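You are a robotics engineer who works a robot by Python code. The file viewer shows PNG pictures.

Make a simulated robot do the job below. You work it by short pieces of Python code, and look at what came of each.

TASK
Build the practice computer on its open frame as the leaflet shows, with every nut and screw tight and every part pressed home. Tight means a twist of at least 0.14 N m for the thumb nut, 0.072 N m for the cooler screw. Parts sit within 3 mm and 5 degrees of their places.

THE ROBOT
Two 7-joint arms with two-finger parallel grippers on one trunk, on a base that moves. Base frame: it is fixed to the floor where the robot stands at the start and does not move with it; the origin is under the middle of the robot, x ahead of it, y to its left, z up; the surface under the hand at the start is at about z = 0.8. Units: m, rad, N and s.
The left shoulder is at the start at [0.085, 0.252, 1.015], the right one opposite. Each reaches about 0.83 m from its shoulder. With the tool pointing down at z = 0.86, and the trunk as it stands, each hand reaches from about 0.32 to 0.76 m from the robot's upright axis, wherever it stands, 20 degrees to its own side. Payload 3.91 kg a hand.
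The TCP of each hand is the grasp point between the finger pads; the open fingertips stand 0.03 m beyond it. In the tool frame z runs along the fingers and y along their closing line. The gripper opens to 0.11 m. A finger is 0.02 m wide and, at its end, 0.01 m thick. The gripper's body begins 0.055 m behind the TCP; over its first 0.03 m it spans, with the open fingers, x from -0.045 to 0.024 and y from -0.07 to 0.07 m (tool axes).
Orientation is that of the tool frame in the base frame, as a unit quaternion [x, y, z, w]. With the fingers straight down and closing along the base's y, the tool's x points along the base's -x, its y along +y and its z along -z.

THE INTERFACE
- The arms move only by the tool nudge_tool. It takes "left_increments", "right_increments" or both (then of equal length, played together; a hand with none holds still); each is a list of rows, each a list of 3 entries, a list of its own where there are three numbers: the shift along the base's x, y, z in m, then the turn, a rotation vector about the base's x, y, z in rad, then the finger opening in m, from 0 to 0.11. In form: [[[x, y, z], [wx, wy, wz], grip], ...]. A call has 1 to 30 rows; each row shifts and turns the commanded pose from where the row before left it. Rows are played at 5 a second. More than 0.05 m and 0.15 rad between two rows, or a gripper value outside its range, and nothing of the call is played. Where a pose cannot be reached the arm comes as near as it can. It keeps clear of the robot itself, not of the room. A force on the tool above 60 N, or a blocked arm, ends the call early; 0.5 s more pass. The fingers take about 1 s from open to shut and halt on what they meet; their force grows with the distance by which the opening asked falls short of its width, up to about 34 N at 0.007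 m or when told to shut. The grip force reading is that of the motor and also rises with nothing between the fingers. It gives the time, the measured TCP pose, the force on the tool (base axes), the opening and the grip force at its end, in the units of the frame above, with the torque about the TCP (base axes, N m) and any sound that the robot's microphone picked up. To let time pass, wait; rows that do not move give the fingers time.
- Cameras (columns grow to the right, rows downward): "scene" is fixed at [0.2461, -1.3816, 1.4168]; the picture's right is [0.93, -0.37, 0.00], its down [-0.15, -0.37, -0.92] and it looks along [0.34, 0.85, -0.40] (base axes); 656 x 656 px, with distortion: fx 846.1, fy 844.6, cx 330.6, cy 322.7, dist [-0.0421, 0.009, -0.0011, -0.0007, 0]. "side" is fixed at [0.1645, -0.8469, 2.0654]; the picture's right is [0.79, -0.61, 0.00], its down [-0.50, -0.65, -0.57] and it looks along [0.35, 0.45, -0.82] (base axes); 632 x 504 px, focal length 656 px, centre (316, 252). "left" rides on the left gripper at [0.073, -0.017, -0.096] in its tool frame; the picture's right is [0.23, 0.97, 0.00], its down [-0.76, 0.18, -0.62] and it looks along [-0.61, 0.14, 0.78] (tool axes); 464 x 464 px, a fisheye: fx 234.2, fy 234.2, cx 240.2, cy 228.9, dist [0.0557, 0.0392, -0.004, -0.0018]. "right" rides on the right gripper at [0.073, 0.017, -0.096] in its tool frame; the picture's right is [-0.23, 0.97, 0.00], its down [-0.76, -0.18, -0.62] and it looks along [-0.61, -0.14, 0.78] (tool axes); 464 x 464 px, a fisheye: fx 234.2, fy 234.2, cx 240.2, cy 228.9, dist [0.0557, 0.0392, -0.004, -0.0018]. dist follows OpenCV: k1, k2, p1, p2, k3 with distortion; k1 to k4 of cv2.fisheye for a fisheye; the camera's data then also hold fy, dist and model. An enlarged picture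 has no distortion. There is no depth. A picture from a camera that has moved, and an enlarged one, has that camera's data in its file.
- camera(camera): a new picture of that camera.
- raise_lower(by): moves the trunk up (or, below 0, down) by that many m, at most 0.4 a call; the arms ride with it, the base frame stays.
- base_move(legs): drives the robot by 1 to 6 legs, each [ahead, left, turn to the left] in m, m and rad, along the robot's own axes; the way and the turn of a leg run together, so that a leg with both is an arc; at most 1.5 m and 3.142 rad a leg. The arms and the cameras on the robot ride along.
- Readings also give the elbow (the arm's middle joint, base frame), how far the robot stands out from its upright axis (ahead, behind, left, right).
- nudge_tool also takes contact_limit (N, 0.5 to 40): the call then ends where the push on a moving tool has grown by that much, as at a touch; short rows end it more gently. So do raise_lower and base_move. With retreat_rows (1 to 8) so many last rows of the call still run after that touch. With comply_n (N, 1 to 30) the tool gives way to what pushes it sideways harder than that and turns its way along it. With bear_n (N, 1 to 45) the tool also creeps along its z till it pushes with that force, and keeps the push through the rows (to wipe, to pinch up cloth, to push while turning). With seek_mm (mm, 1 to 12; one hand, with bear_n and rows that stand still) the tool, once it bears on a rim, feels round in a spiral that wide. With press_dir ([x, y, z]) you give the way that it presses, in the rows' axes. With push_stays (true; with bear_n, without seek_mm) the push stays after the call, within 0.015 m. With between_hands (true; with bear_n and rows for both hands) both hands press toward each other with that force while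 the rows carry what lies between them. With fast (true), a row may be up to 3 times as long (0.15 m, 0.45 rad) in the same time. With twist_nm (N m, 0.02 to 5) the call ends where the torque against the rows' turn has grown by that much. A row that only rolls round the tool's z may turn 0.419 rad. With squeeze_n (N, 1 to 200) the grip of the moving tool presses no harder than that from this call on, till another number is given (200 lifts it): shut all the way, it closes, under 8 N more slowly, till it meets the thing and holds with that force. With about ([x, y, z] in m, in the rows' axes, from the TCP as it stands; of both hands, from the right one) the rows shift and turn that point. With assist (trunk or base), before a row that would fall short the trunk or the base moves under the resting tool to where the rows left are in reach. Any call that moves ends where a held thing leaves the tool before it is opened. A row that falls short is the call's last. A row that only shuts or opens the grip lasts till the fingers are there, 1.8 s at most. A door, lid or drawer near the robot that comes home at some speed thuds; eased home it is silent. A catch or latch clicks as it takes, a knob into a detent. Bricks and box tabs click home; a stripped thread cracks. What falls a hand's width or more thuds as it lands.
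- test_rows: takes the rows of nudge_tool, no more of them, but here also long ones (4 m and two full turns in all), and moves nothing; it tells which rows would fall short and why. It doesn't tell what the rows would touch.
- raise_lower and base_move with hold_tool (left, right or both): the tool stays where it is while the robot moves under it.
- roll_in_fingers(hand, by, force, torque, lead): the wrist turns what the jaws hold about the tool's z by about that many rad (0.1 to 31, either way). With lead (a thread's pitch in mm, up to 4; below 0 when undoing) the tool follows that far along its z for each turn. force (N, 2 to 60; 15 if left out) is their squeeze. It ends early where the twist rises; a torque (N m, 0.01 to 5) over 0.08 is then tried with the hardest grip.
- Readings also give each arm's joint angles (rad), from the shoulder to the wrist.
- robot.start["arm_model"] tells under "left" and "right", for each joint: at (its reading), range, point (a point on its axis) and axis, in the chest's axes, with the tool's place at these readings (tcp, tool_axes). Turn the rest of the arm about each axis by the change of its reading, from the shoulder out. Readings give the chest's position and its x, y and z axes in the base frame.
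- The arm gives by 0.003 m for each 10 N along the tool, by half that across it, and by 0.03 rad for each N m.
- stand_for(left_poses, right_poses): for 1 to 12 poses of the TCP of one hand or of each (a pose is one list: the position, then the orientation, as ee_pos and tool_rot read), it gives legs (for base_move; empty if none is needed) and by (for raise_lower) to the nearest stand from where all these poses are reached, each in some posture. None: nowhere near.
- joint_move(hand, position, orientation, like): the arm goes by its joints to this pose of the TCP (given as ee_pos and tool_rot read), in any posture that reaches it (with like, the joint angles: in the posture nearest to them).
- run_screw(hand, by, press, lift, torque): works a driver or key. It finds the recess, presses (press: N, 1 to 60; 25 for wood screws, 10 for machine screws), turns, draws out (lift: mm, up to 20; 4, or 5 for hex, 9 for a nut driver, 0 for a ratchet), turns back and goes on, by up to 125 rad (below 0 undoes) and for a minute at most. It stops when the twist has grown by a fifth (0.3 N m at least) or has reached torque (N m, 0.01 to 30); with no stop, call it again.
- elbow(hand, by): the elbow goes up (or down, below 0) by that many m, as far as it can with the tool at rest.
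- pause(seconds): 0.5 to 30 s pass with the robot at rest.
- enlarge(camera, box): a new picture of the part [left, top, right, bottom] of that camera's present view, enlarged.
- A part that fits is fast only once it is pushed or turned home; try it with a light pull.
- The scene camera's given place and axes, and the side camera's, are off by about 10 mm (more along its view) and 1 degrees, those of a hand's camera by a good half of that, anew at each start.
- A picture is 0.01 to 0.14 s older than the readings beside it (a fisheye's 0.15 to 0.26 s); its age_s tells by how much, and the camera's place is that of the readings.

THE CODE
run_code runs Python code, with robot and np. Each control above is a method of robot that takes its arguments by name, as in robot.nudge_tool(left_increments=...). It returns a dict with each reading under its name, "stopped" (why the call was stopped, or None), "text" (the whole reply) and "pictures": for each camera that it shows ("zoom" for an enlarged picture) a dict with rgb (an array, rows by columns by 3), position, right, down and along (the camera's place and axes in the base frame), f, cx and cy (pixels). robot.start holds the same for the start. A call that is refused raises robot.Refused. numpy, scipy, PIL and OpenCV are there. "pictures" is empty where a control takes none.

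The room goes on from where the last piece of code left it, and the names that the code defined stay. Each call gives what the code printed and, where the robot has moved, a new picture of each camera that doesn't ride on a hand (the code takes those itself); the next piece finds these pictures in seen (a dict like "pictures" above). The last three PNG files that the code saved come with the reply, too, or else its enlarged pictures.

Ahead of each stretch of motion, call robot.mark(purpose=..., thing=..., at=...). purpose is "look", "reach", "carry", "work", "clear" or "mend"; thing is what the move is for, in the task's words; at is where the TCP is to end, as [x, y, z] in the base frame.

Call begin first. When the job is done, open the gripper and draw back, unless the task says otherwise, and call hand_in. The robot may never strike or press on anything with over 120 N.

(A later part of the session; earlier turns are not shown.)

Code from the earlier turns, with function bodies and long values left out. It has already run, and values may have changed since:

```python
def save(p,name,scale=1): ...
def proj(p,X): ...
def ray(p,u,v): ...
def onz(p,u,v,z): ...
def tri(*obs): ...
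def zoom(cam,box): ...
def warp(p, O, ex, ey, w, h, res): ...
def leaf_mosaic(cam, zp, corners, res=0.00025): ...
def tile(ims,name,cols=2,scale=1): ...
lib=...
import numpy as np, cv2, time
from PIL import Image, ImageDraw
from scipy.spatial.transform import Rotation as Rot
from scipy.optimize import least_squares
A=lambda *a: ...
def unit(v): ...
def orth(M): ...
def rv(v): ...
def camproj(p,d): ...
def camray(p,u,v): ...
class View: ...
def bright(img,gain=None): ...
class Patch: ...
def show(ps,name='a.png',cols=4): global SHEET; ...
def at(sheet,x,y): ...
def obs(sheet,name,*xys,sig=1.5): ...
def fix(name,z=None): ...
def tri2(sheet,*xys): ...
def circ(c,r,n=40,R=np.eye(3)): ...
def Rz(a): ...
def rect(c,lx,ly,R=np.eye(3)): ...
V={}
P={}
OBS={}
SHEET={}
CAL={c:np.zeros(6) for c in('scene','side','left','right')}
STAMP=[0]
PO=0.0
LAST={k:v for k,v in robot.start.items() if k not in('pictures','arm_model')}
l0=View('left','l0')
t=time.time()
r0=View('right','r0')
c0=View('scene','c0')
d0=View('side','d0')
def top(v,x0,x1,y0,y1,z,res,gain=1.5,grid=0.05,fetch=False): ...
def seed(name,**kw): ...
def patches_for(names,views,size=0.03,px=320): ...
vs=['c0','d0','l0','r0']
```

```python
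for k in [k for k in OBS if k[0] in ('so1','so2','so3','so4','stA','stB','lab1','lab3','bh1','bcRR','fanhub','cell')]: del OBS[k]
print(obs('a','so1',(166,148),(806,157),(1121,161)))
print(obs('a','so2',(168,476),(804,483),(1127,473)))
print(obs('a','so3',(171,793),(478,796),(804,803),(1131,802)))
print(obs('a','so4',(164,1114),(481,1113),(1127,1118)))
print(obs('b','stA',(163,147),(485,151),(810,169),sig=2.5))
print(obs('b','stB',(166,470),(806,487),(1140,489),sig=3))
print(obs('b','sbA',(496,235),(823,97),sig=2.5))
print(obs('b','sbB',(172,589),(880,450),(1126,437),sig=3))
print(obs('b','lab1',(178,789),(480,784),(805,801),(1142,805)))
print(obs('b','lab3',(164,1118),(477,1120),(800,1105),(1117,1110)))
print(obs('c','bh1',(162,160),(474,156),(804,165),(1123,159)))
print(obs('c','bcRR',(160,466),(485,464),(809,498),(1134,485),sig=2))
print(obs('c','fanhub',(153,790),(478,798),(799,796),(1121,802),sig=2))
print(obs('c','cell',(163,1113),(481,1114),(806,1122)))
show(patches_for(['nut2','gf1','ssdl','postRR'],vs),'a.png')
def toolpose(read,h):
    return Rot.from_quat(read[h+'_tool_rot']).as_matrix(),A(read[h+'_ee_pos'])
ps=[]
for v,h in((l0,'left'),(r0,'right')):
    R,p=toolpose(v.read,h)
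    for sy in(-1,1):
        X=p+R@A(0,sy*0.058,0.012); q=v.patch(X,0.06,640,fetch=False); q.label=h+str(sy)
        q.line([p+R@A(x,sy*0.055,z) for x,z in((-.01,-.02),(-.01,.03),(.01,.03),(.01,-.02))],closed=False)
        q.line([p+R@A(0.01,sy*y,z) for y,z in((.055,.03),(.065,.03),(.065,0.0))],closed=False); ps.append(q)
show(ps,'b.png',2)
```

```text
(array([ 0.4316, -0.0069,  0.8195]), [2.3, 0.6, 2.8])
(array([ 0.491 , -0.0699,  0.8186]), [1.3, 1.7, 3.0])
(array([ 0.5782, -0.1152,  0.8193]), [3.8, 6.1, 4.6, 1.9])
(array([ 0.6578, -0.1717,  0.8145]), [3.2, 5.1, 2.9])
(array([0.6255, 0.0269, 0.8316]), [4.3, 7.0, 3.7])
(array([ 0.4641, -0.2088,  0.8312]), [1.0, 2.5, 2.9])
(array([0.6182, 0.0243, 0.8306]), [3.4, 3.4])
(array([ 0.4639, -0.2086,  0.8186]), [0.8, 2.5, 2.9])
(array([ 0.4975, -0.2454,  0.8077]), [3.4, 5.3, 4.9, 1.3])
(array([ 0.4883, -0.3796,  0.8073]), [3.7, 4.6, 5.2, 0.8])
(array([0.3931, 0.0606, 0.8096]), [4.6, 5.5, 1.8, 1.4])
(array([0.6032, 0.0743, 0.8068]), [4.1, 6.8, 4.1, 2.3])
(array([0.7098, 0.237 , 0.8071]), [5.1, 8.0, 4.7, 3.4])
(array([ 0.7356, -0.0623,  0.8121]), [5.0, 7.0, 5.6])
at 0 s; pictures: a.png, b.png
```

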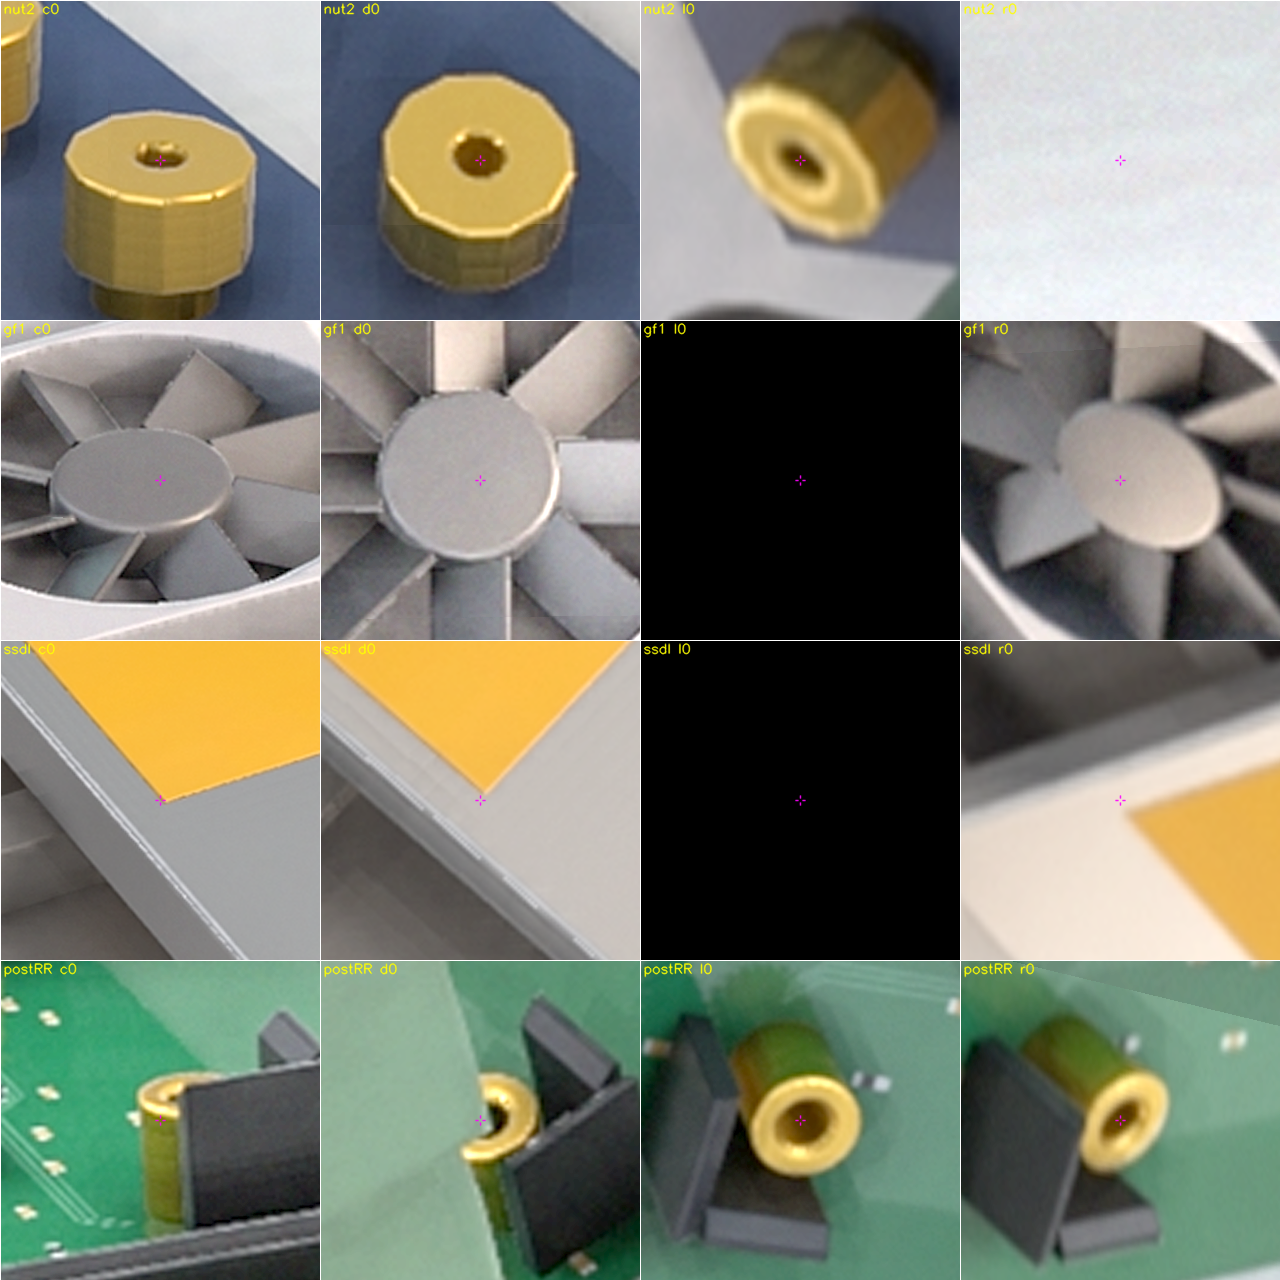

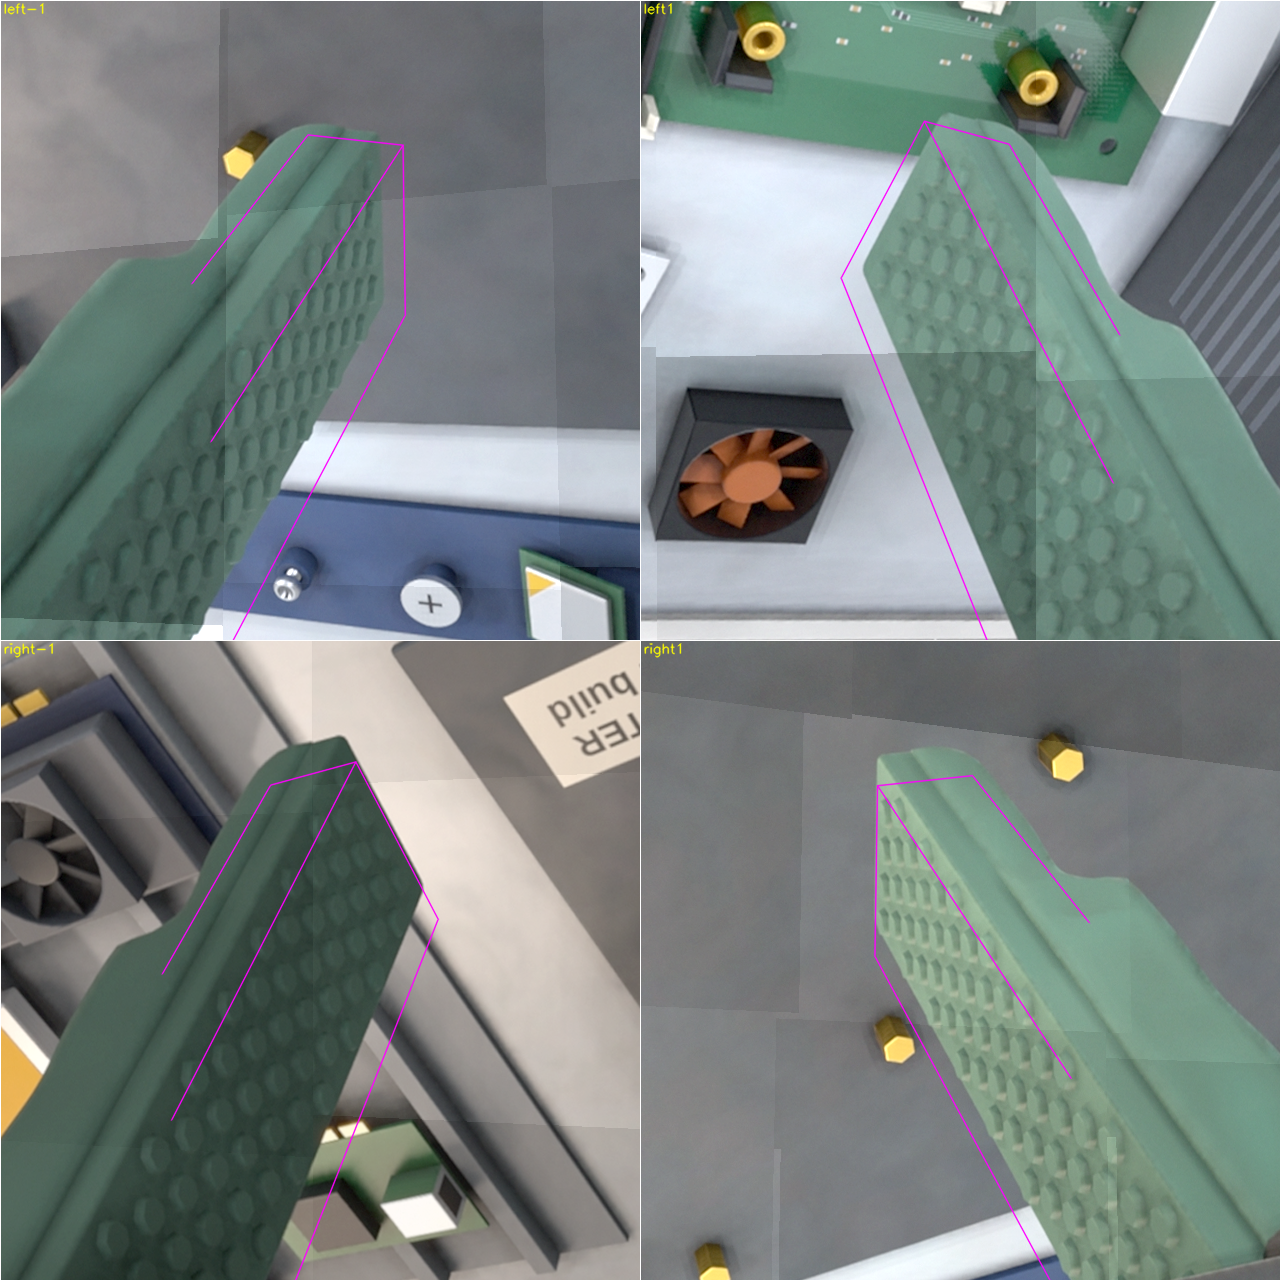

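```python
for k in [k for k in OBS if k[0] in ('nut2','gf1','ssdl','postRR')]: del OBS[k]
obs('a','nut2',(161,155),(479,154),(802,160),sig=2)
obs('a','gf1',(142,479),(470,473),(1139,475),sig=2)
obs('a','ssdl',(165,803),(484,794),(1126,815))
obs('a','postRR',(490,1117),(805,1124),(1124,1119),sig=2)
TOBS=[]  # (viewname, hand, toolpoint(sx,sy), dir, sigma)
for (x,y),sx,sy in [((383,134),1,-1),((384,303),-1,-1),((943,111),1,1),((861,269),-1,1),((345,735),1,-1),((424,889),-1,-1),((878,753),1,1),((876,927),-1,1)]:
    p,u,w=at('b',x,y); TOBS.append((p.v.name,sx,sy,0.11,p.dir(u,w),2/p.f))
lib2=r'''
MT={'left':A(0.073,-0.017,-0.096),'right':A(0.073,0.017,-0.096)}
MR={'left':orth(np.array([[0.2266,0.974,0],[-0.762,0.177,-0.623],[-0.6067,0.1415,0.7823]]).T),
    'right':orth(np.array([[-0.2266,0.974,0],[-0.762,-0.177,-0.623],[-0.6067,-0.1415,0.7823]]).T)}
def _tcp0(s):
    if not hasattr(s,'T0'):
        R1,p1=toolpose(s.read,s.cam); R2=s.Rn@MR[s.cam].T; p2=s.pn-R2@MT[s.cam]
        s.T0=(orth(R1+R2),(p1+p2)/2); s.disc=(Rot.from_matrix(R2@R1.T).as_rotvec(),p2-p1)
    return s.T0
def _tcp(s,delta=None):
    d=s.delta if delta is None else delta; R,p=_tcp0(s); return rv(d[:3])@R,p+d[3:]
def mount(cam,cal=None):
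    c=CAL[cam] if cal is None else cal; return MR[cam]@rv(c[:3]),MT[cam]+c[3:6]
def _pose(s,cal=None,delta=None):
    c=CAL[s.cam] if cal is None else cal
    if s.cam in MT:
        R,p=_tcp(s,delta); Rm,tm=mount(s.cam,c); return R@Rm,p+R@tm
    return s.Rn@rv(c[:3]),s.pn+s.Rn@c[3:6]
View.pose=_pose; View.tcp=_tcp
def bundle(verbose=True,freeze=False):
    from scipy.sparse import lil_matrix
    cnt={}
    for (n,vn) in OBS: cnt[n]=cnt.get(n,0)+1
    names=[n for n in cnt if cnt[n]>=2 and n in P]; pi={n:i for i,n in enumerate(names)}
    hv=sorted({vn for (n,vn) in OBS if n in pi and V[vn].cam in MT}); cams=list(CAL)
    x0=np.concatenate([CAL[c] for c in cams]+[FING]+[V[v].delta for v in hv]+[P[n] for n in names])
    o1=24+3; o2=o1+6*len(hv)
    byv={}
    for (n,vn),(d,sg) in OBS.items():
        if n in pi: byv.setdefault(vn,[]).append((n,d,sg))
    pre={vn:(np.array([pi[n] for n,_,_ in L]),np.array([d for _,d,_ in L]),np.array([s for _,_,s in L])) for vn,L in byv.items()}
    def res(x,rep=False):
        cal={c:x[6*i:6*i+6] for i,c in enumerate(cams)}; fg=x[24:27]; X=x[o2:].reshape(-1,3); out=[]
        for vn,(idx,D,sg) in pre.items():
            v=V[vn]; dl=x[o1+6*hv.index(vn):o1+6*hv.index(vn)+6] if vn in hv else None
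            R,p=v.pose(cal[v.cam],dl); c=(X[idx]-p)@R; n=np.linalg.norm(c,axis=1,keepdims=True); e=c/n-D
            out.append((e/sg[:,None]).ravel())
            if rep:
                mm=np.linalg.norm(e,axis=1)*n[:,0]*1000
                print(vn,'n',len(mm),'rms mm %.2f'%np.sqrt((mm**2).mean()),[(names[i],round(m,2)) for i,m in zip(idx,mm) if m>0.4], '' if dl is None else np.round(dl*1000,1))
        for vn,sx,sy,w,d,sg in TOBS:
            cam=V[vn].cam; Rm,tm=mount(cam,cal[cam]); c=(A(sx*(0.01+fg[0]),sy*(w/2+fg[1]),0.03+fg[2])-tm)@Rm; out.append((unit(c)-d)/sg)
        for c in cams:
            out.append(cal[c]/(A([0.007]*3+[0.004]*3) if c in MT else A([0.012]*3+[0.008,0.008,0.015])))
        out.append(fg/A(0.0005,0.0004,0.0005))
        for i,vn in enumerate(hv): out.append(x[o1+6*i:o1+6*i+6]/A([0.0012]*3+[0.0004]*3))
        for g,sg in LEVEL:
            z=np.array([X[pi[n]][2] for n in g if n in pi])
            if len(z)>1: out.append((z-z.mean())/sg)
        for n,ax,val,sg in KNOWN:
            if n in pi: out.append([(X[pi[n]][ax]-val)/sg])
        return np.concatenate(out)
    s=least_squares(res,x0,loss='soft_l1',f_scale=2.0,x_scale=0.001); x=s.x
    for i,c in enumerate(cams): CAL[c]=x[6*i:6*i+6].copy()
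    FING[:]=x[24:27]
    for i,vn in enumerate(hv): V[vn].delta=x[o1+6*i:o1+6*i+6].copy()
    for n in names: P[n]=x[o2+3*pi[n]:o2+3*pi[n]+3].copy()
    if verbose:
        res(x,True); C=np.linalg.inv(s.jac.T@s.jac); sd=np.sqrt(np.diag(C))
        for i,c in enumerate(cams): print(c,np.round(CAL[c]*1000,1),'+-',np.round(sd[6*i:6*i+6]*1000,1))
        print('fing',FING*1000,'cost',s.cost,'pt sd',np.round(np.median(sd[o2:].reshape(-1,3),0)*1000,2))
'''
exec(lib2)
FING=np.zeros(3); KNOWN=[]
LEVEL=[(['so1','so2','so3','so4','sbA','sbB'],0.0001),(['lab1','lab3'],0.0001),(['bh1','bcRR'],0.0002),(['stA','stB'],0.0001)]
bundle()
for n in P: print(n,P[n])
```

```text
c0 n 16 rms mm 0.09 [] 
l0 n 15 rms mm 0.17 [('lab1', np.float64(0.44))] [-0.2  0.1  0.1  0.   0.   0.1]
r0 n 14 rms mm 0.13 [] [ 0.2 -0.3 -0.2 -0.1 -0.  -0.1]
d0 n 14 rms mm 0.12 [] 
scene [ -5.7  -2.  -15.5   1.3 -15.3   4.8] +- [0.9 1.4 1.  2.2 1.7 3.4]
side [1.2 2.3 5.2 4.8 0.6 3.5] +- [1.3 1.7 1.3 2.4 2.  3.2]
left [ 4.7 -3.7  3.  -4.   0.2  4.4] +- [2.  1.7 1.3 0.6 0.3 1. ]
right [-7.7  2.3  2.9 -2.   0.4 -0.4] +- [1.9 1.7 1.3 0.6 0.3 1. ]
fing [-0.2849  0.1329 -0.0215] cost 22.752731964277885 pt sd [1.04 0.58 1.5 ]
so1 [ 0.4337 -0.0068  0.8218]
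so2 [ 0.4924 -0.0694  0.8219]
so3 [ 0.5809 -0.1159  0.8219]
so4 [ 0.6595 -0.1751  0.8219]
stA [0.6271 0.0245 0.8342]
stB [ 0.4659 -0.2067  0.8343]
lab1 [ 0.5009 -0.2452  0.81  ]
lab3 [ 0.4918 -0.379   0.81  ]
bh1 [0.3972 0.0593 0.8111]
bcRR [0.6051 0.0711 0.8108]
fanhub [0.7098 0.2304 0.8122]
cell [ 0.7367 -0.0644  0.8153]
nut2 [ 0.7658 -0.3138  0.8168]
gf1 [ 0.493  -0.5277  0.8281]
ssdl [ 0.5589 -0.6521  0.818 ]
postRR [0.5616 0.1702 0.8223]
sbA [0.627  0.0244 0.8219]
sbB [ 0.4658 -0.2066  0.8218]
at 0 s; pictures: none, as the robot has not moved
```

```python
def pt(vn,X,size,px=640,gain=None,up=None,label=None):
    q=V[vn].patch(A(X),size,px,gain,up)
    if label: q.label=label
    return q
ps=[pt('l0',(0.51,0.28,0.83),0.14),pt('c0',(0.53,0.26,0.83),0.16),pt('d0',(0.50,0.24,0.82),0.16),pt('l0',(0.51,0.21,0.815),0.12)]
show(ps,'a.png',2)
ps=[pt('l0',(0.41,0.13,0.815),0.14),pt('c0',(0.43,0.12,0.815),0.14),pt('d0',(0.42,0.13,0.815),0.14),pt('r0',(0.42,0.12,0.815),0.14)]
show(ps,'b.png',2)
```

```text
at 0 s; pictures: a.png, b.png
```

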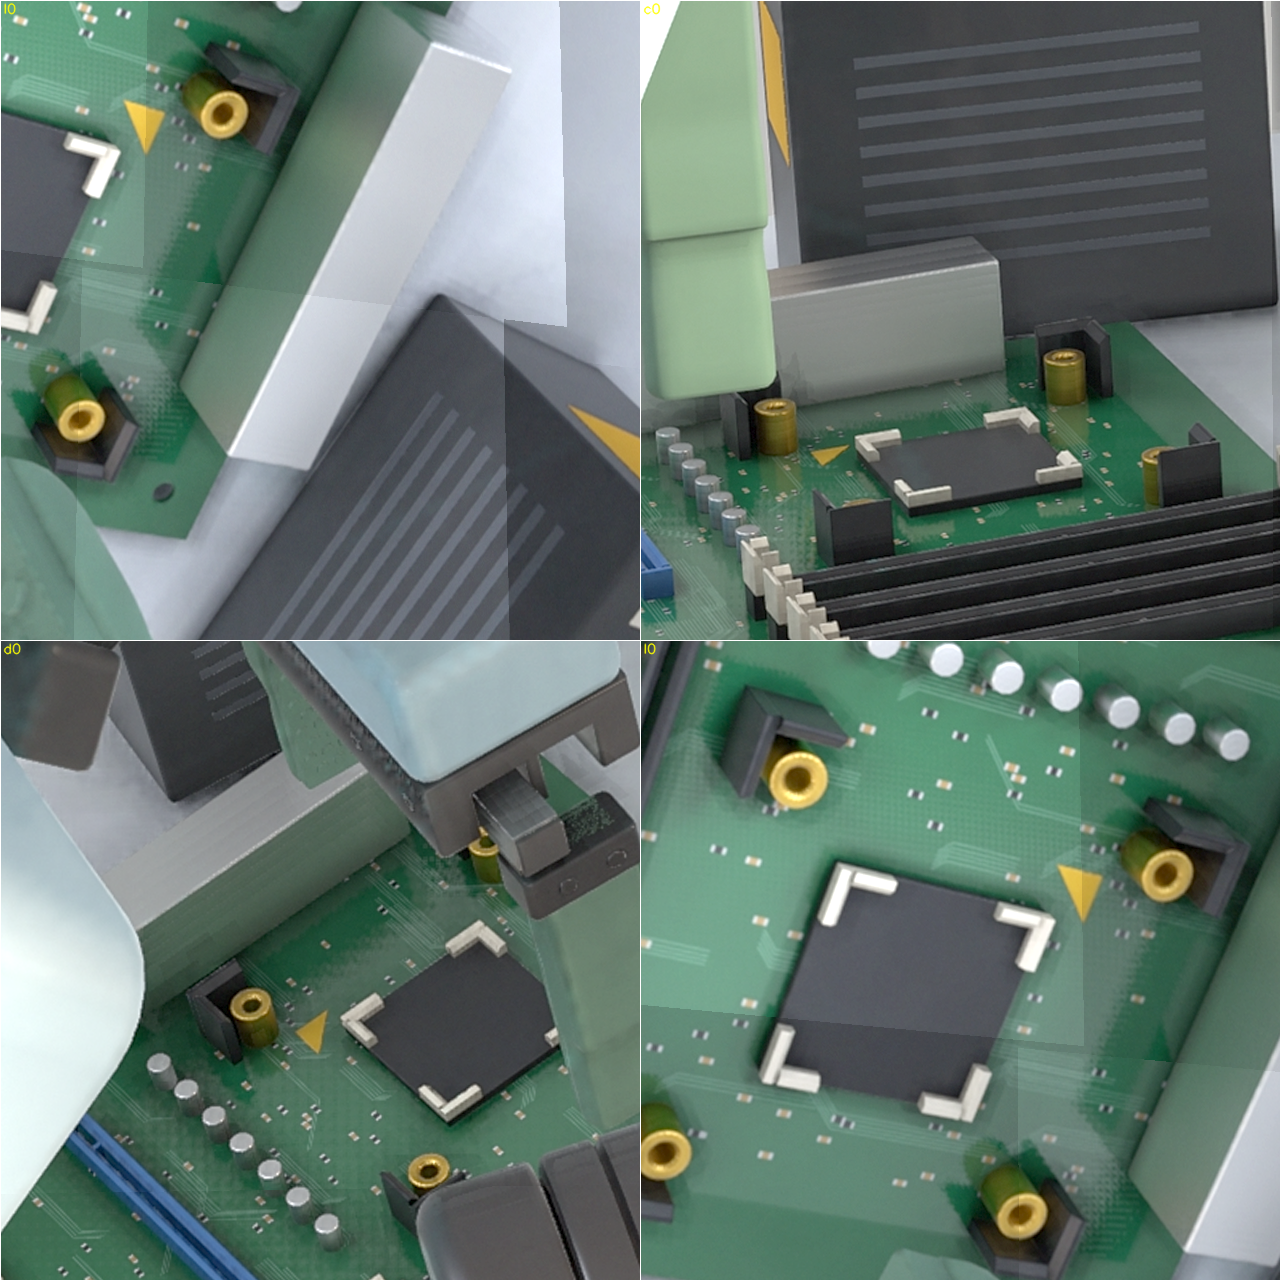

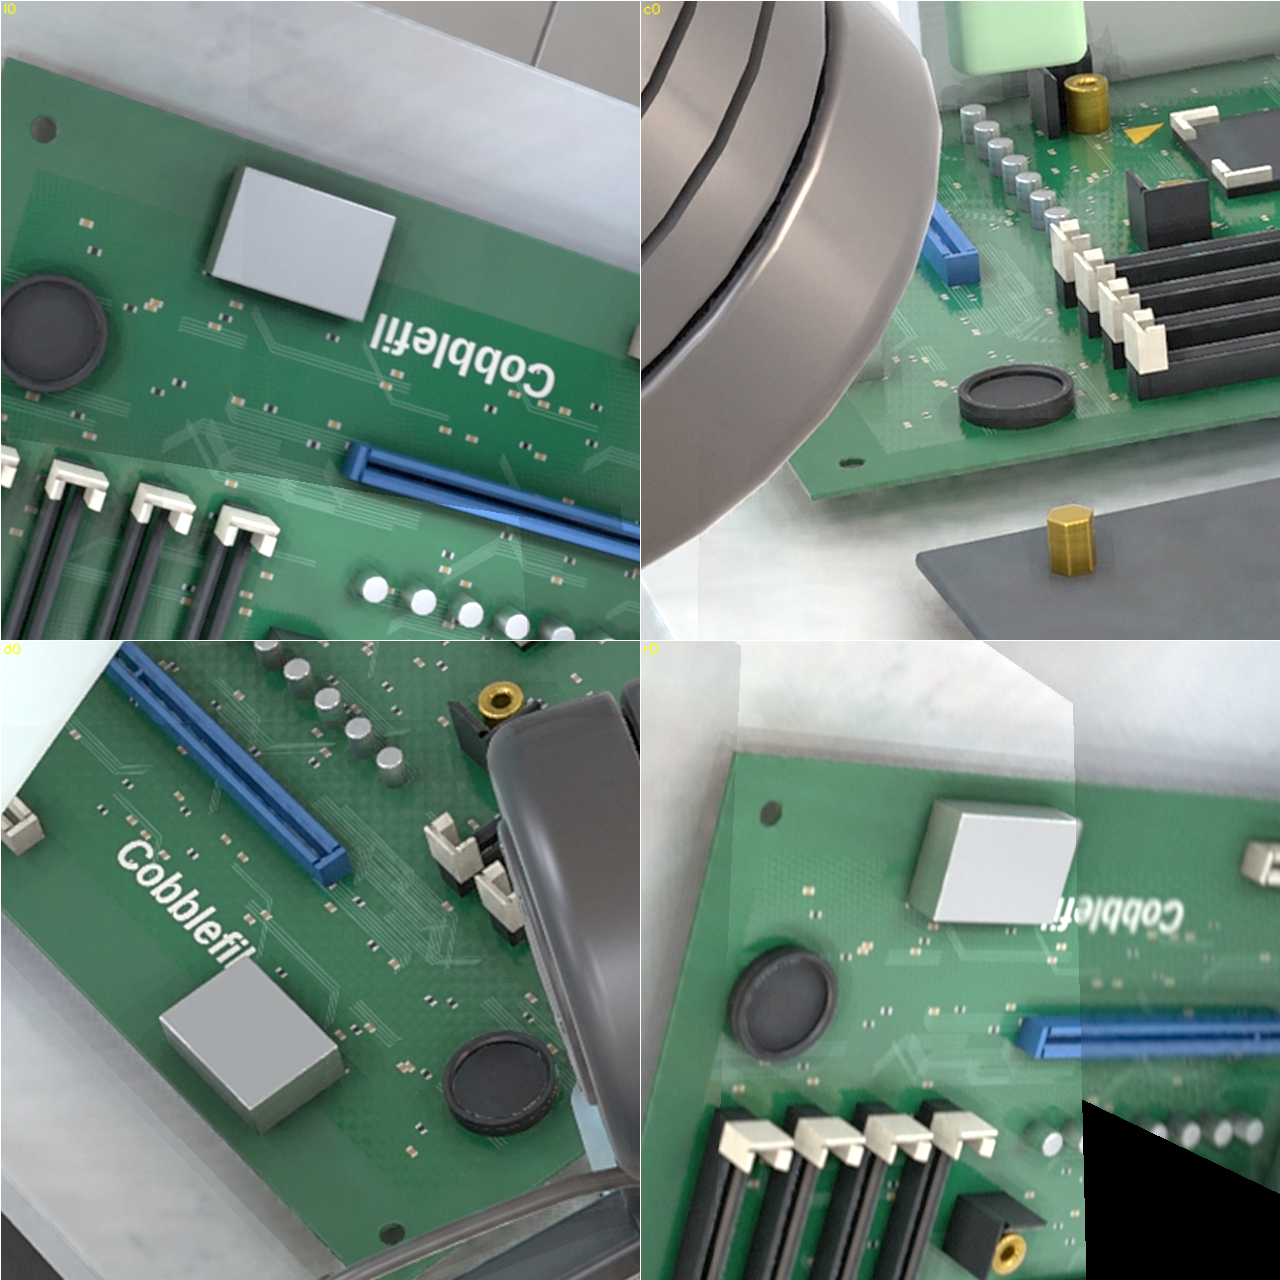

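```python
print('postFL',obs('a','postFL',(224,115),(775,405),(251,1005)))
print('postRL',obs('a','postRL',(80,419),(1064,357)))
print('postFR',obs('a','postFR',(798,779),(428,1169)), obs('b','postFR',(1008,1251)))
print('io RR top'); io1=tri2('a',(229,456),(998,260))
print('io RL top'); io2=tri2('a',(310,470),(976,238))
p,u,w=at('a',431,41); print('io FR',p.onz(u,w,io1[2])); p,u,w=at('a',512,70); print('io FL',p.onz(u,w,io1[2]))
p,u,w=at('a',163,492); P['bh2']=p.onz(u,w,0.811); print('bh2',P['bh2'], np.linalg.norm(P['bh2']-P['bh1']), np.linalg.norm(P['sbA']-P['sbB']))
p,u,w=at('a',187,540); print('bcRL',p.onz(u,w,0.811))
print('chip'); tri2('b',(245,167),(254,1106),(960,814)); tri2('b',(362,321),(247,957),(1054,924)); tri2('b',(396,217),(160,1019),(1081,820)); tri2('b',(213,273),(341,1045),(933,922))
print('holder'); tri2('b',(1017,384),(500,1076),(790,1006))
print('blue'); tri2('b',(950,258),(331,871),(358,448),(1037,1022));tri2('b',(978,253),(349,855),(351,480),(1028,1059))
print('socket'); tri2('a',(1055,914),(341,1019),(855,437)); tri2('a',(841,868),(447,1113),(906,497));
print('psu bottom front right'); tri2('a',(441,295),(173,800))
def yawof(d): return np.degrees(np.arctan2(d[1],d[0]))
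print(yawof(P['bh2']-P['bh1']),yawof(P['sbA']-P['sbB']),yawof(P['sbA']-P['so1']), yawof(P['so4']-P['sbB']))
```

```text
postFL (array([0.4785, 0.2363, 0.8227]), [0.3, 0.1, 0.3])
postRL (array([0.5529, 0.2443, 0.8226]), [0.0, 0.0])
postFR (array([0.4866, 0.1612, 0.8237]), [0.0, 0.0]) (array([0.4869, 0.1621, 0.822 ]), [0.2, 0.4, 0.4])
io RR top
(array([0.5425, 0.2699, 0.841 ]), [0.1, 0.1])
io RL top
(array([0.5409, 0.2928, 0.8393]), [0.3, 0.3])
io FR [0.4437 0.2579 0.841 ]
io FL [0.4412 0.2794 0.841 ]
bh2 [0.5696 0.2823 0.811 ] 0.2818220381809116 0.2816375431489379
bcRL [0.58   0.2959 0.811 ]
chip
(array([0.3873, 0.0994, 0.8211]), [0.2, 0.6, 0.4])
(array([0.4064, 0.1367, 0.8214]), [0.2, 0.6, 0.4])
(array([0.3828, 0.1345, 0.8201]), [0.1, 0.2, 0.2])
(array([0.4107, 0.1022, 0.8213]), [0.6, 0.4, 0.2])
holder
(array([0.4356, 0.077 , 0.8162]), [0.3, 0.1, 0.4])
blue
(array([0.4324, 0.1487, 0.8175]), [0.7, 1.4, 0.6, 1.5])
(array([0.4394, 0.1502, 0.8174]), [0.7, 0.7, 0.7, 0.9])
socket
(array([0.4951, 0.2224, 0.8169]), [0.4, 0.2, 0.4])
(array([0.5006, 0.1789, 0.8169]), [0.1, 0.4, 0.5])
psu bottom front right
(array([0.5035, 0.3353, 0.7955]), [0.1, 0.1])
52.29404119662127 55.09073528381593 9.173613573823731 9.248133397516334
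at 0 s; pictures: none, as the robot has not moved
```

```python
ps=[pt('l0',(0.56,0.37,0.86),0.19),pt('c0',(0.56,0.37,0.85),0.19),pt('l0',(0.685,0.17,0.82),0.17),pt('d0',(0.685,0.17,0.82),0.17)]
show(ps,'a.png',2)
ps=[pt('c0',(0.685,0.15,0.82),0.12),pt('r0',(0.685,0.17,0.82),0.17),pt('c0',(0.73,-0.03,0.815),0.08),pt('d0',(0.73,-0.03,0.815),0.08),pt('l0',(0.73,-0.03,0.815),0.08)]
show(ps,'b.png',3)
```

```text
at 0 s; pictures: a.png, b.png
```

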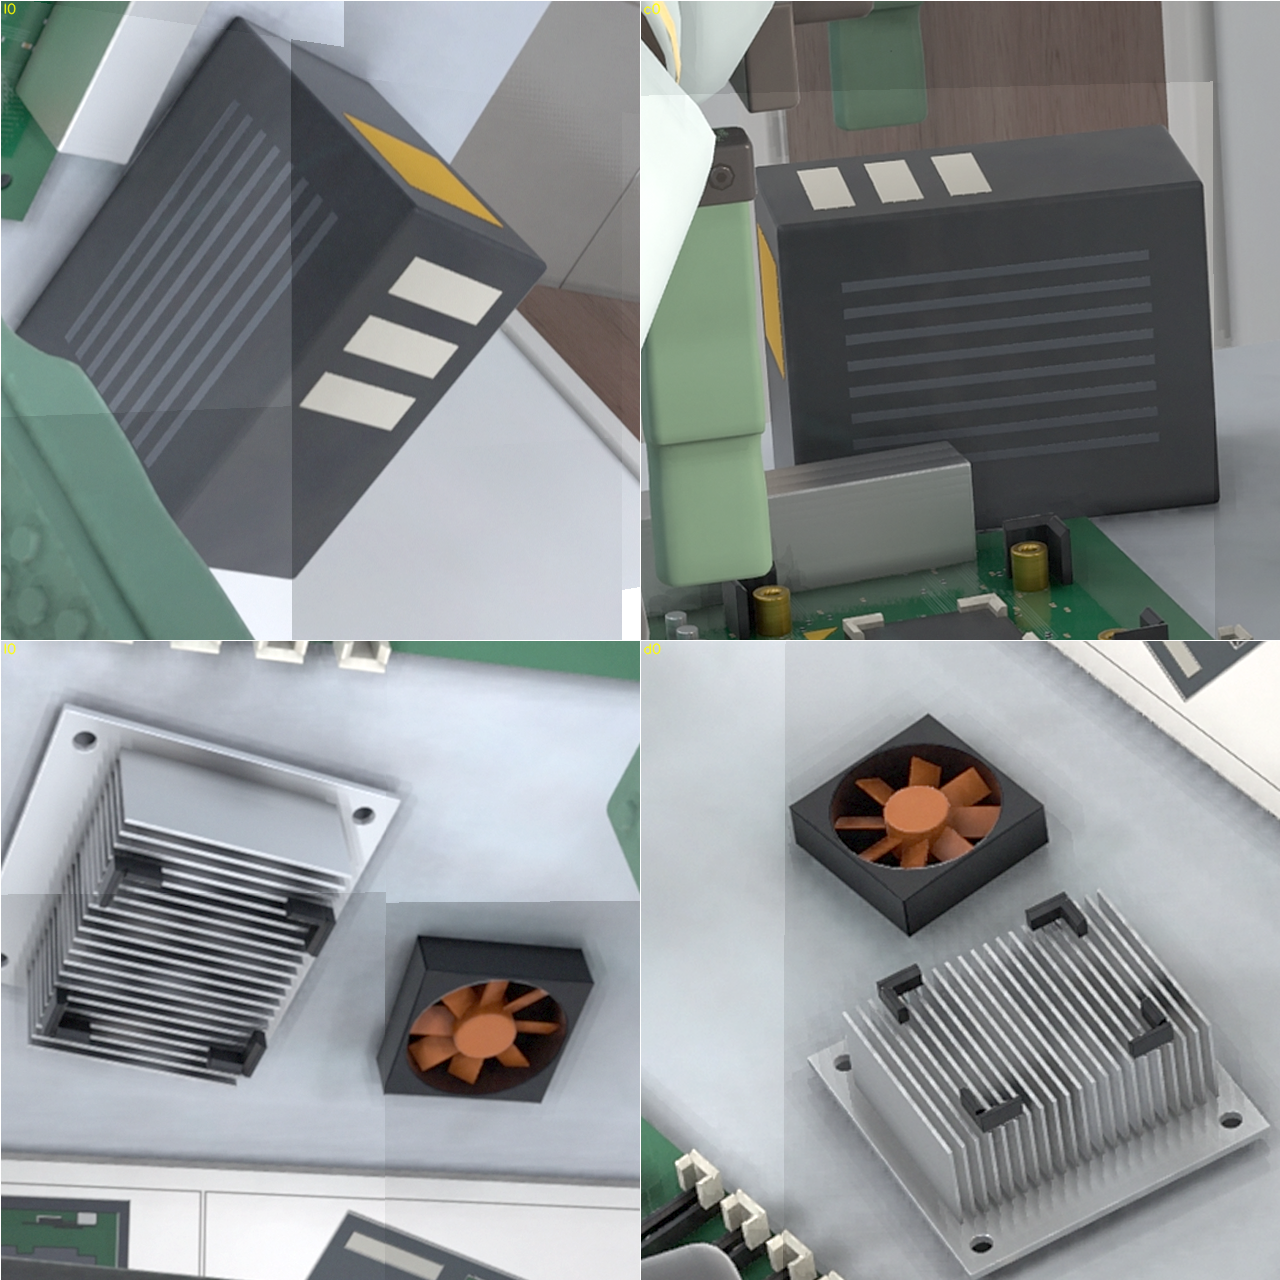

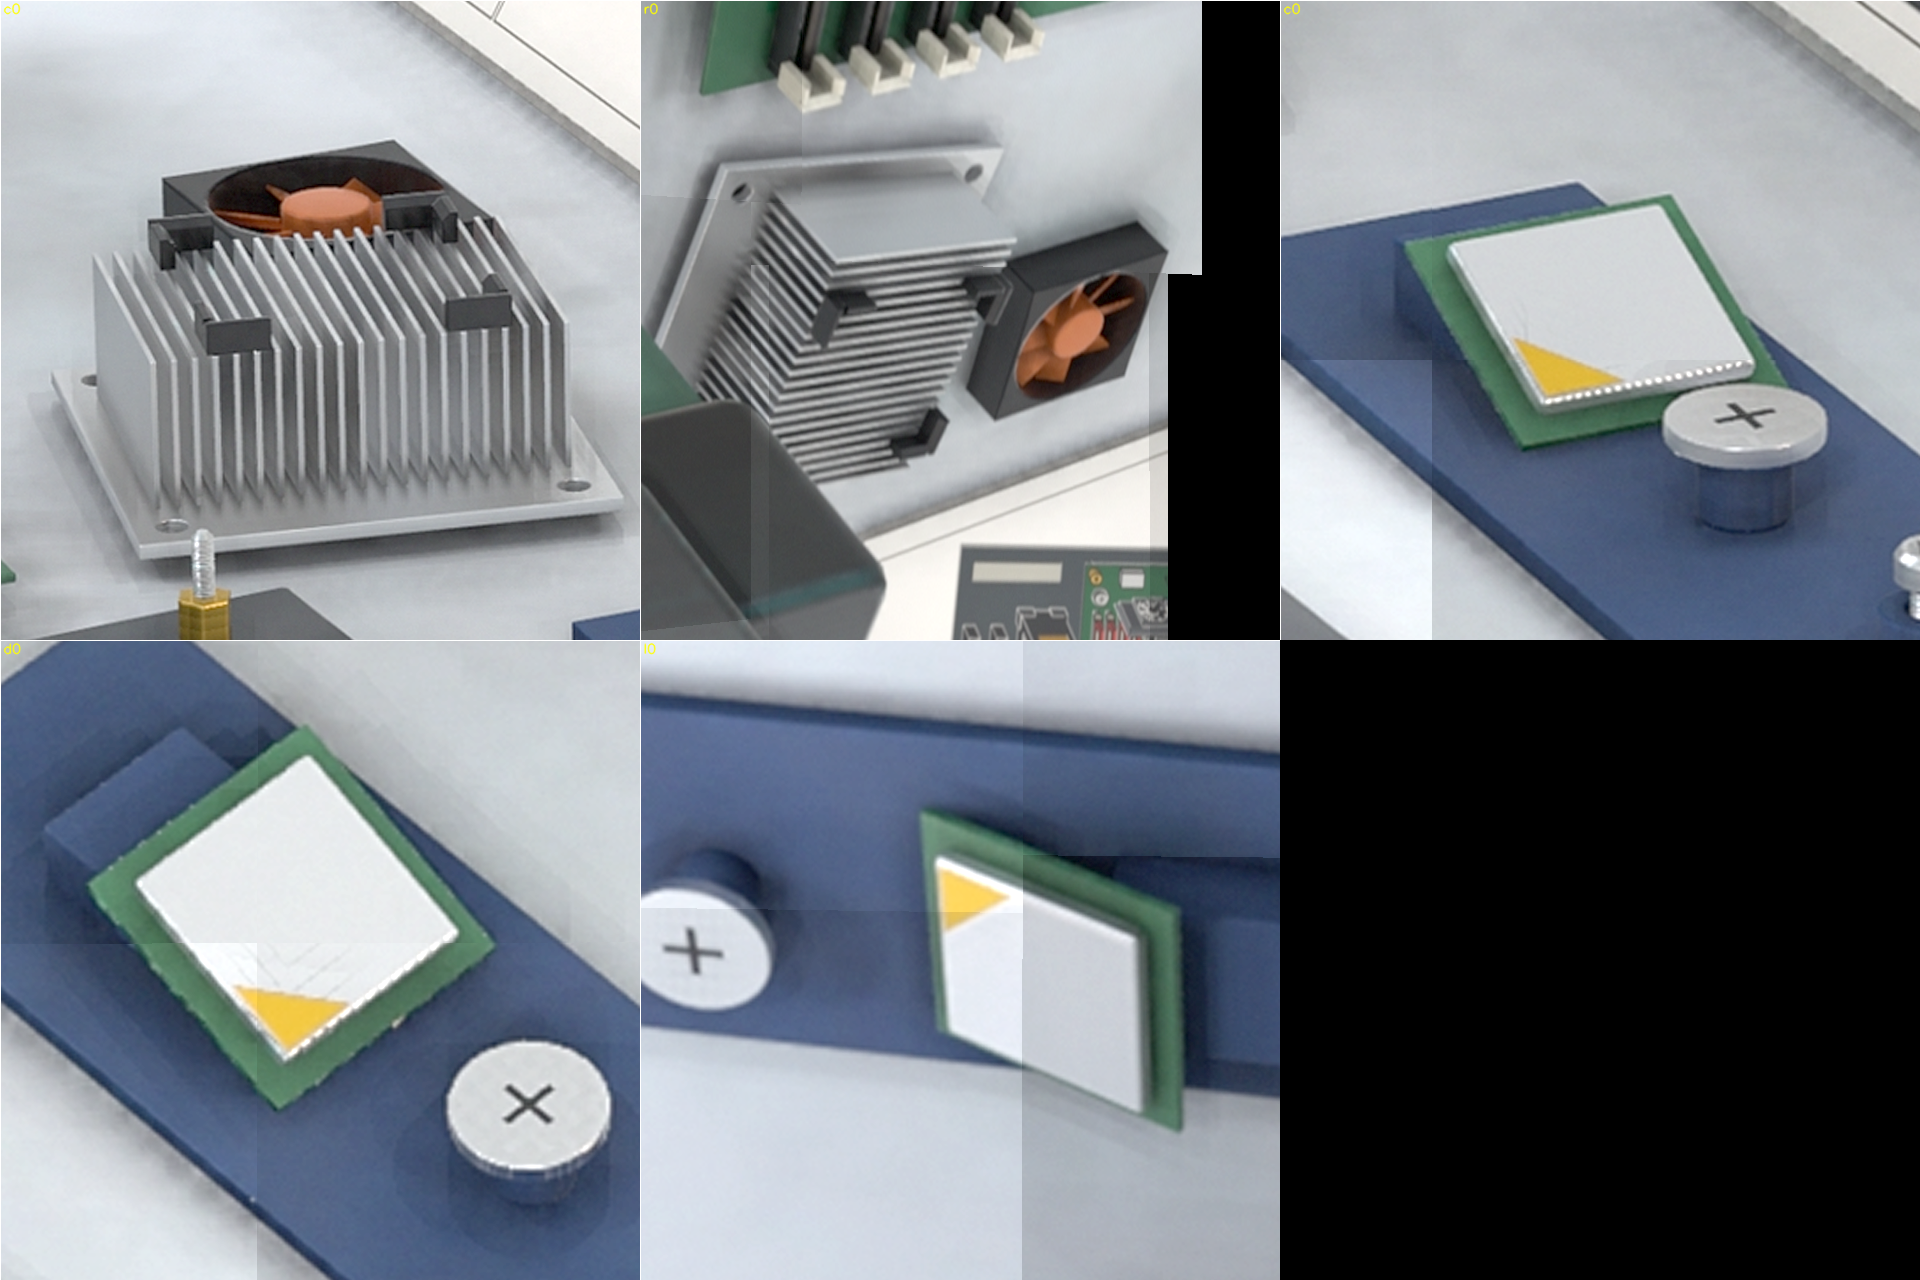

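```python
print('psu labels')
print(obs('a','psuL1',(416,257),(814,210)),obs('a','psuL2',(502,292),(797,171)),obs('a','psuL3',(300,406),(992,191)),obs('a','psuL4',(390,432),(972,153)))
print('psu corners'); tri2('a',(414,208),(778,226)); tri2('a',(547,264),(755,166)); tri2('a',(295,579),(1165,125))
print('fan corners')
print(obs('a','fanFR',(421,981),(905,902))); print(obs('a','fanFL',(594,981),(789,805)),obs('b','fanFL',(162,178),(1168,250)))
print(obs('a','fanRL',(542,1102),(928,713)),obs('b','fanRL',(392,140),(1124,390))); print(obs('a','fanRR',(384,1094),(1043,806)),obs('b','fanRR',(997,420)))
print('fan bottom'); tri2('a',(419,935),(909,938))
print('cooler holes')
print(obs('a','chFR',(85,741),(982,1244)),obs('b','chFR',(171,526),(741,193)))
print(obs('a','chFL',(364,815)),obs('b','chFL',(974,174)), obs('a','chFL',(844,1063)))
print(obs('a','chRR',(1231,1120)),obs('b','chRR',(573,485)))
print('cooler plate corners'); tri2('b',(138,547),(722,167)); tri2('b',(51,372),(1003,150)); tri2('a',(64,707),(972,1272));tri2('a',(402,800),(807,1057))
print('fin corners'); tri2('b',(151,363),(834,262));tri2('b',(93,254),(1017,239)); tri2('a',(125,820),(949,1149)); tri2('a',(346,875),(843,1013));tri2('a',(236,1084),(1101,890));tri2('a',(28,1044),(1210,1021))
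print('cpu')
print(obs('b','cpu1',(1521,444),(278,1105),(920,811)),obs('b','cpu2',(1404,241),(88,884),(1181,911)),obs('b','cpu3',(1672,195),(305,725),(1183,1131)),obs('b','cpu4',(495,942),(938,1030)))
print('tri',tri2('b',(1547,397),(289,1051),(941,868)))
print('ped',tri2('b',(1395,264),(44,828)))
```

```text
psu labels
(array([0.5145, 0.3415, 0.8982]), [0.1, 0.2]) (array([0.5163, 0.3811, 0.8985]), [0.1, 0.1]) (array([0.5666, 0.3391, 0.8983]), [0.1, 0.1]) (array([0.5688, 0.3791, 0.8984]), [0.3, 0.3])
psu corners
(array([0.5018, 0.3286, 0.8987]), [0.1, 0.2])
(array([0.5046, 0.3902, 0.8986]), [0.6, 0.6])
(array([0.6293, 0.3887, 0.8968]), [0.2, 0.2])
fan corners
(array([0.6864, 0.1993, 0.8188]), [1.2, 1.2])
(array([0.6827, 0.2531, 0.8129]), [0.4, 0.4]) (array([0.6826, 0.2528, 0.8131]), [0.4, 0.4, 0.1, 0.2])
(array([0.7321, 0.2585, 0.8129]), [0.0, 0.0]) (array([0.7318, 0.2567, 0.8147]), [1.4, 0.6, 1.1, 3.3])
(array([0.737 , 0.2085, 0.8135]), [0.4, 0.3]) (array([0.7369, 0.2085, 0.8136]), [0.3, 0.4, 0.2])
fan bottom
(array([0.6878, 0.2035, 0.7985]), [0.3, 0.3])
cooler holes
(array([0.6409, 0.0962, 0.805 ]), [0.1, 0.1]) (array([0.6407, 0.0959, 0.8053]), [0.2, 0.1, 0.2, 0.4])
None (array([0.6469, 0.1709, 0.8055]), [0.3, 0.3]) (array([0.6465, 0.1706, 0.8058]), [0.3, 0.4, 0.2])
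None (array([0.7152, 0.0898, 0.8055]), [0.1, 0.1])
cooler plate corners
(array([0.6317, 0.0874, 0.8056]), [0.3, 0.4])
(array([0.6398, 0.1776, 0.8057]), [0.4, 0.5])
(array([0.633 , 0.0893, 0.8054]), [0.6, 0.6])
(array([0.6401, 0.1793, 0.805 ]), [0.0, 0.0])
fin corners
(array([0.6396, 0.1026, 0.835 ]), [0.2, 0.3])
(array([0.6449, 0.1625, 0.8342]), [0.2, 0.2])
(array([0.64  , 0.1045, 0.8355]), [0.3, 0.3])
(array([0.6439, 0.1605, 0.836 ]), [0.2, 0.3])
(array([0.723 , 0.157 , 0.8322]), [0.0, 0.0])
(array([0.7177, 0.099 , 0.8339]), [0.5, 0.5])
cpu
(array([ 0.7168, -0.0382,  0.8036]), [0.3, 0.3, 0.1]) (array([ 0.7133, -0.0032,  0.8171]), [0.3, 0.4, 0.2]) (array([0.7505, 0.0005, 0.8169]), [0.1, 0.2, 0.1]) (array([ 0.754 , -0.0342,  0.8041]), [0.1, 0.1])
(array([ 0.7216, -0.0345,  0.8077]), [0.2, 0.0, 0.3])
tri [ 0.7216 -0.0345  0.8077]
(array([0.7184, 0.0143, 0.8067]), [0.5, 0.5])
ped [0.7184 0.0143 0.8067]
at 0 s; pictures: none, as the robot has not moved
```

```python
for n in ('fanFR','fanRL'):
    for k in [k for k in OBS if k[0]==n]: del OBS[k]
    P.pop(n)
RD=np.diag([-1.,1,-1])
def down(yaw_deg): return Rz(np.radians(yaw_deg))@RD
def pose7(p,R): return [float(x) for x in p]+[float(x) for x in Rot.from_matrix(R).as_quat()]
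print(robot.stand_for(right_poses=[pose7((0.766,-0.314,0.84),down(0)),pose7((0.466,-0.207,0.86),down(0))])['text'])
print(robot.stand_for(left_poses=[pose7((0.735,-0.02,0.83),down(90)),pose7((0.627,0.024,0.86),down(0))])['text'])
print(robot.stand_for(right_poses=[pose7((0.87,-0.52,0.85),down(90)),pose7((0.6,-0.12,0.88),down(9))])['text'])
tile([zoom('side',[0,150,440,500]),zoom('scene',[0,300,356,656]),zoom('left',[200,0,360,100]),zoom('right',[180,0,340,100])],'a.png')
```

```text
legs: [[0.15, -0.075, 0.0]]
by: 0.0
legs: [[0.15, -0.15, 0.0]]
by: 0.0
legs: [[0.225, -0.15, 0.0], [0.0, 0.0, 0.262]]
by: 0.0
at 0 s; pictures: scene, side, a.png
```

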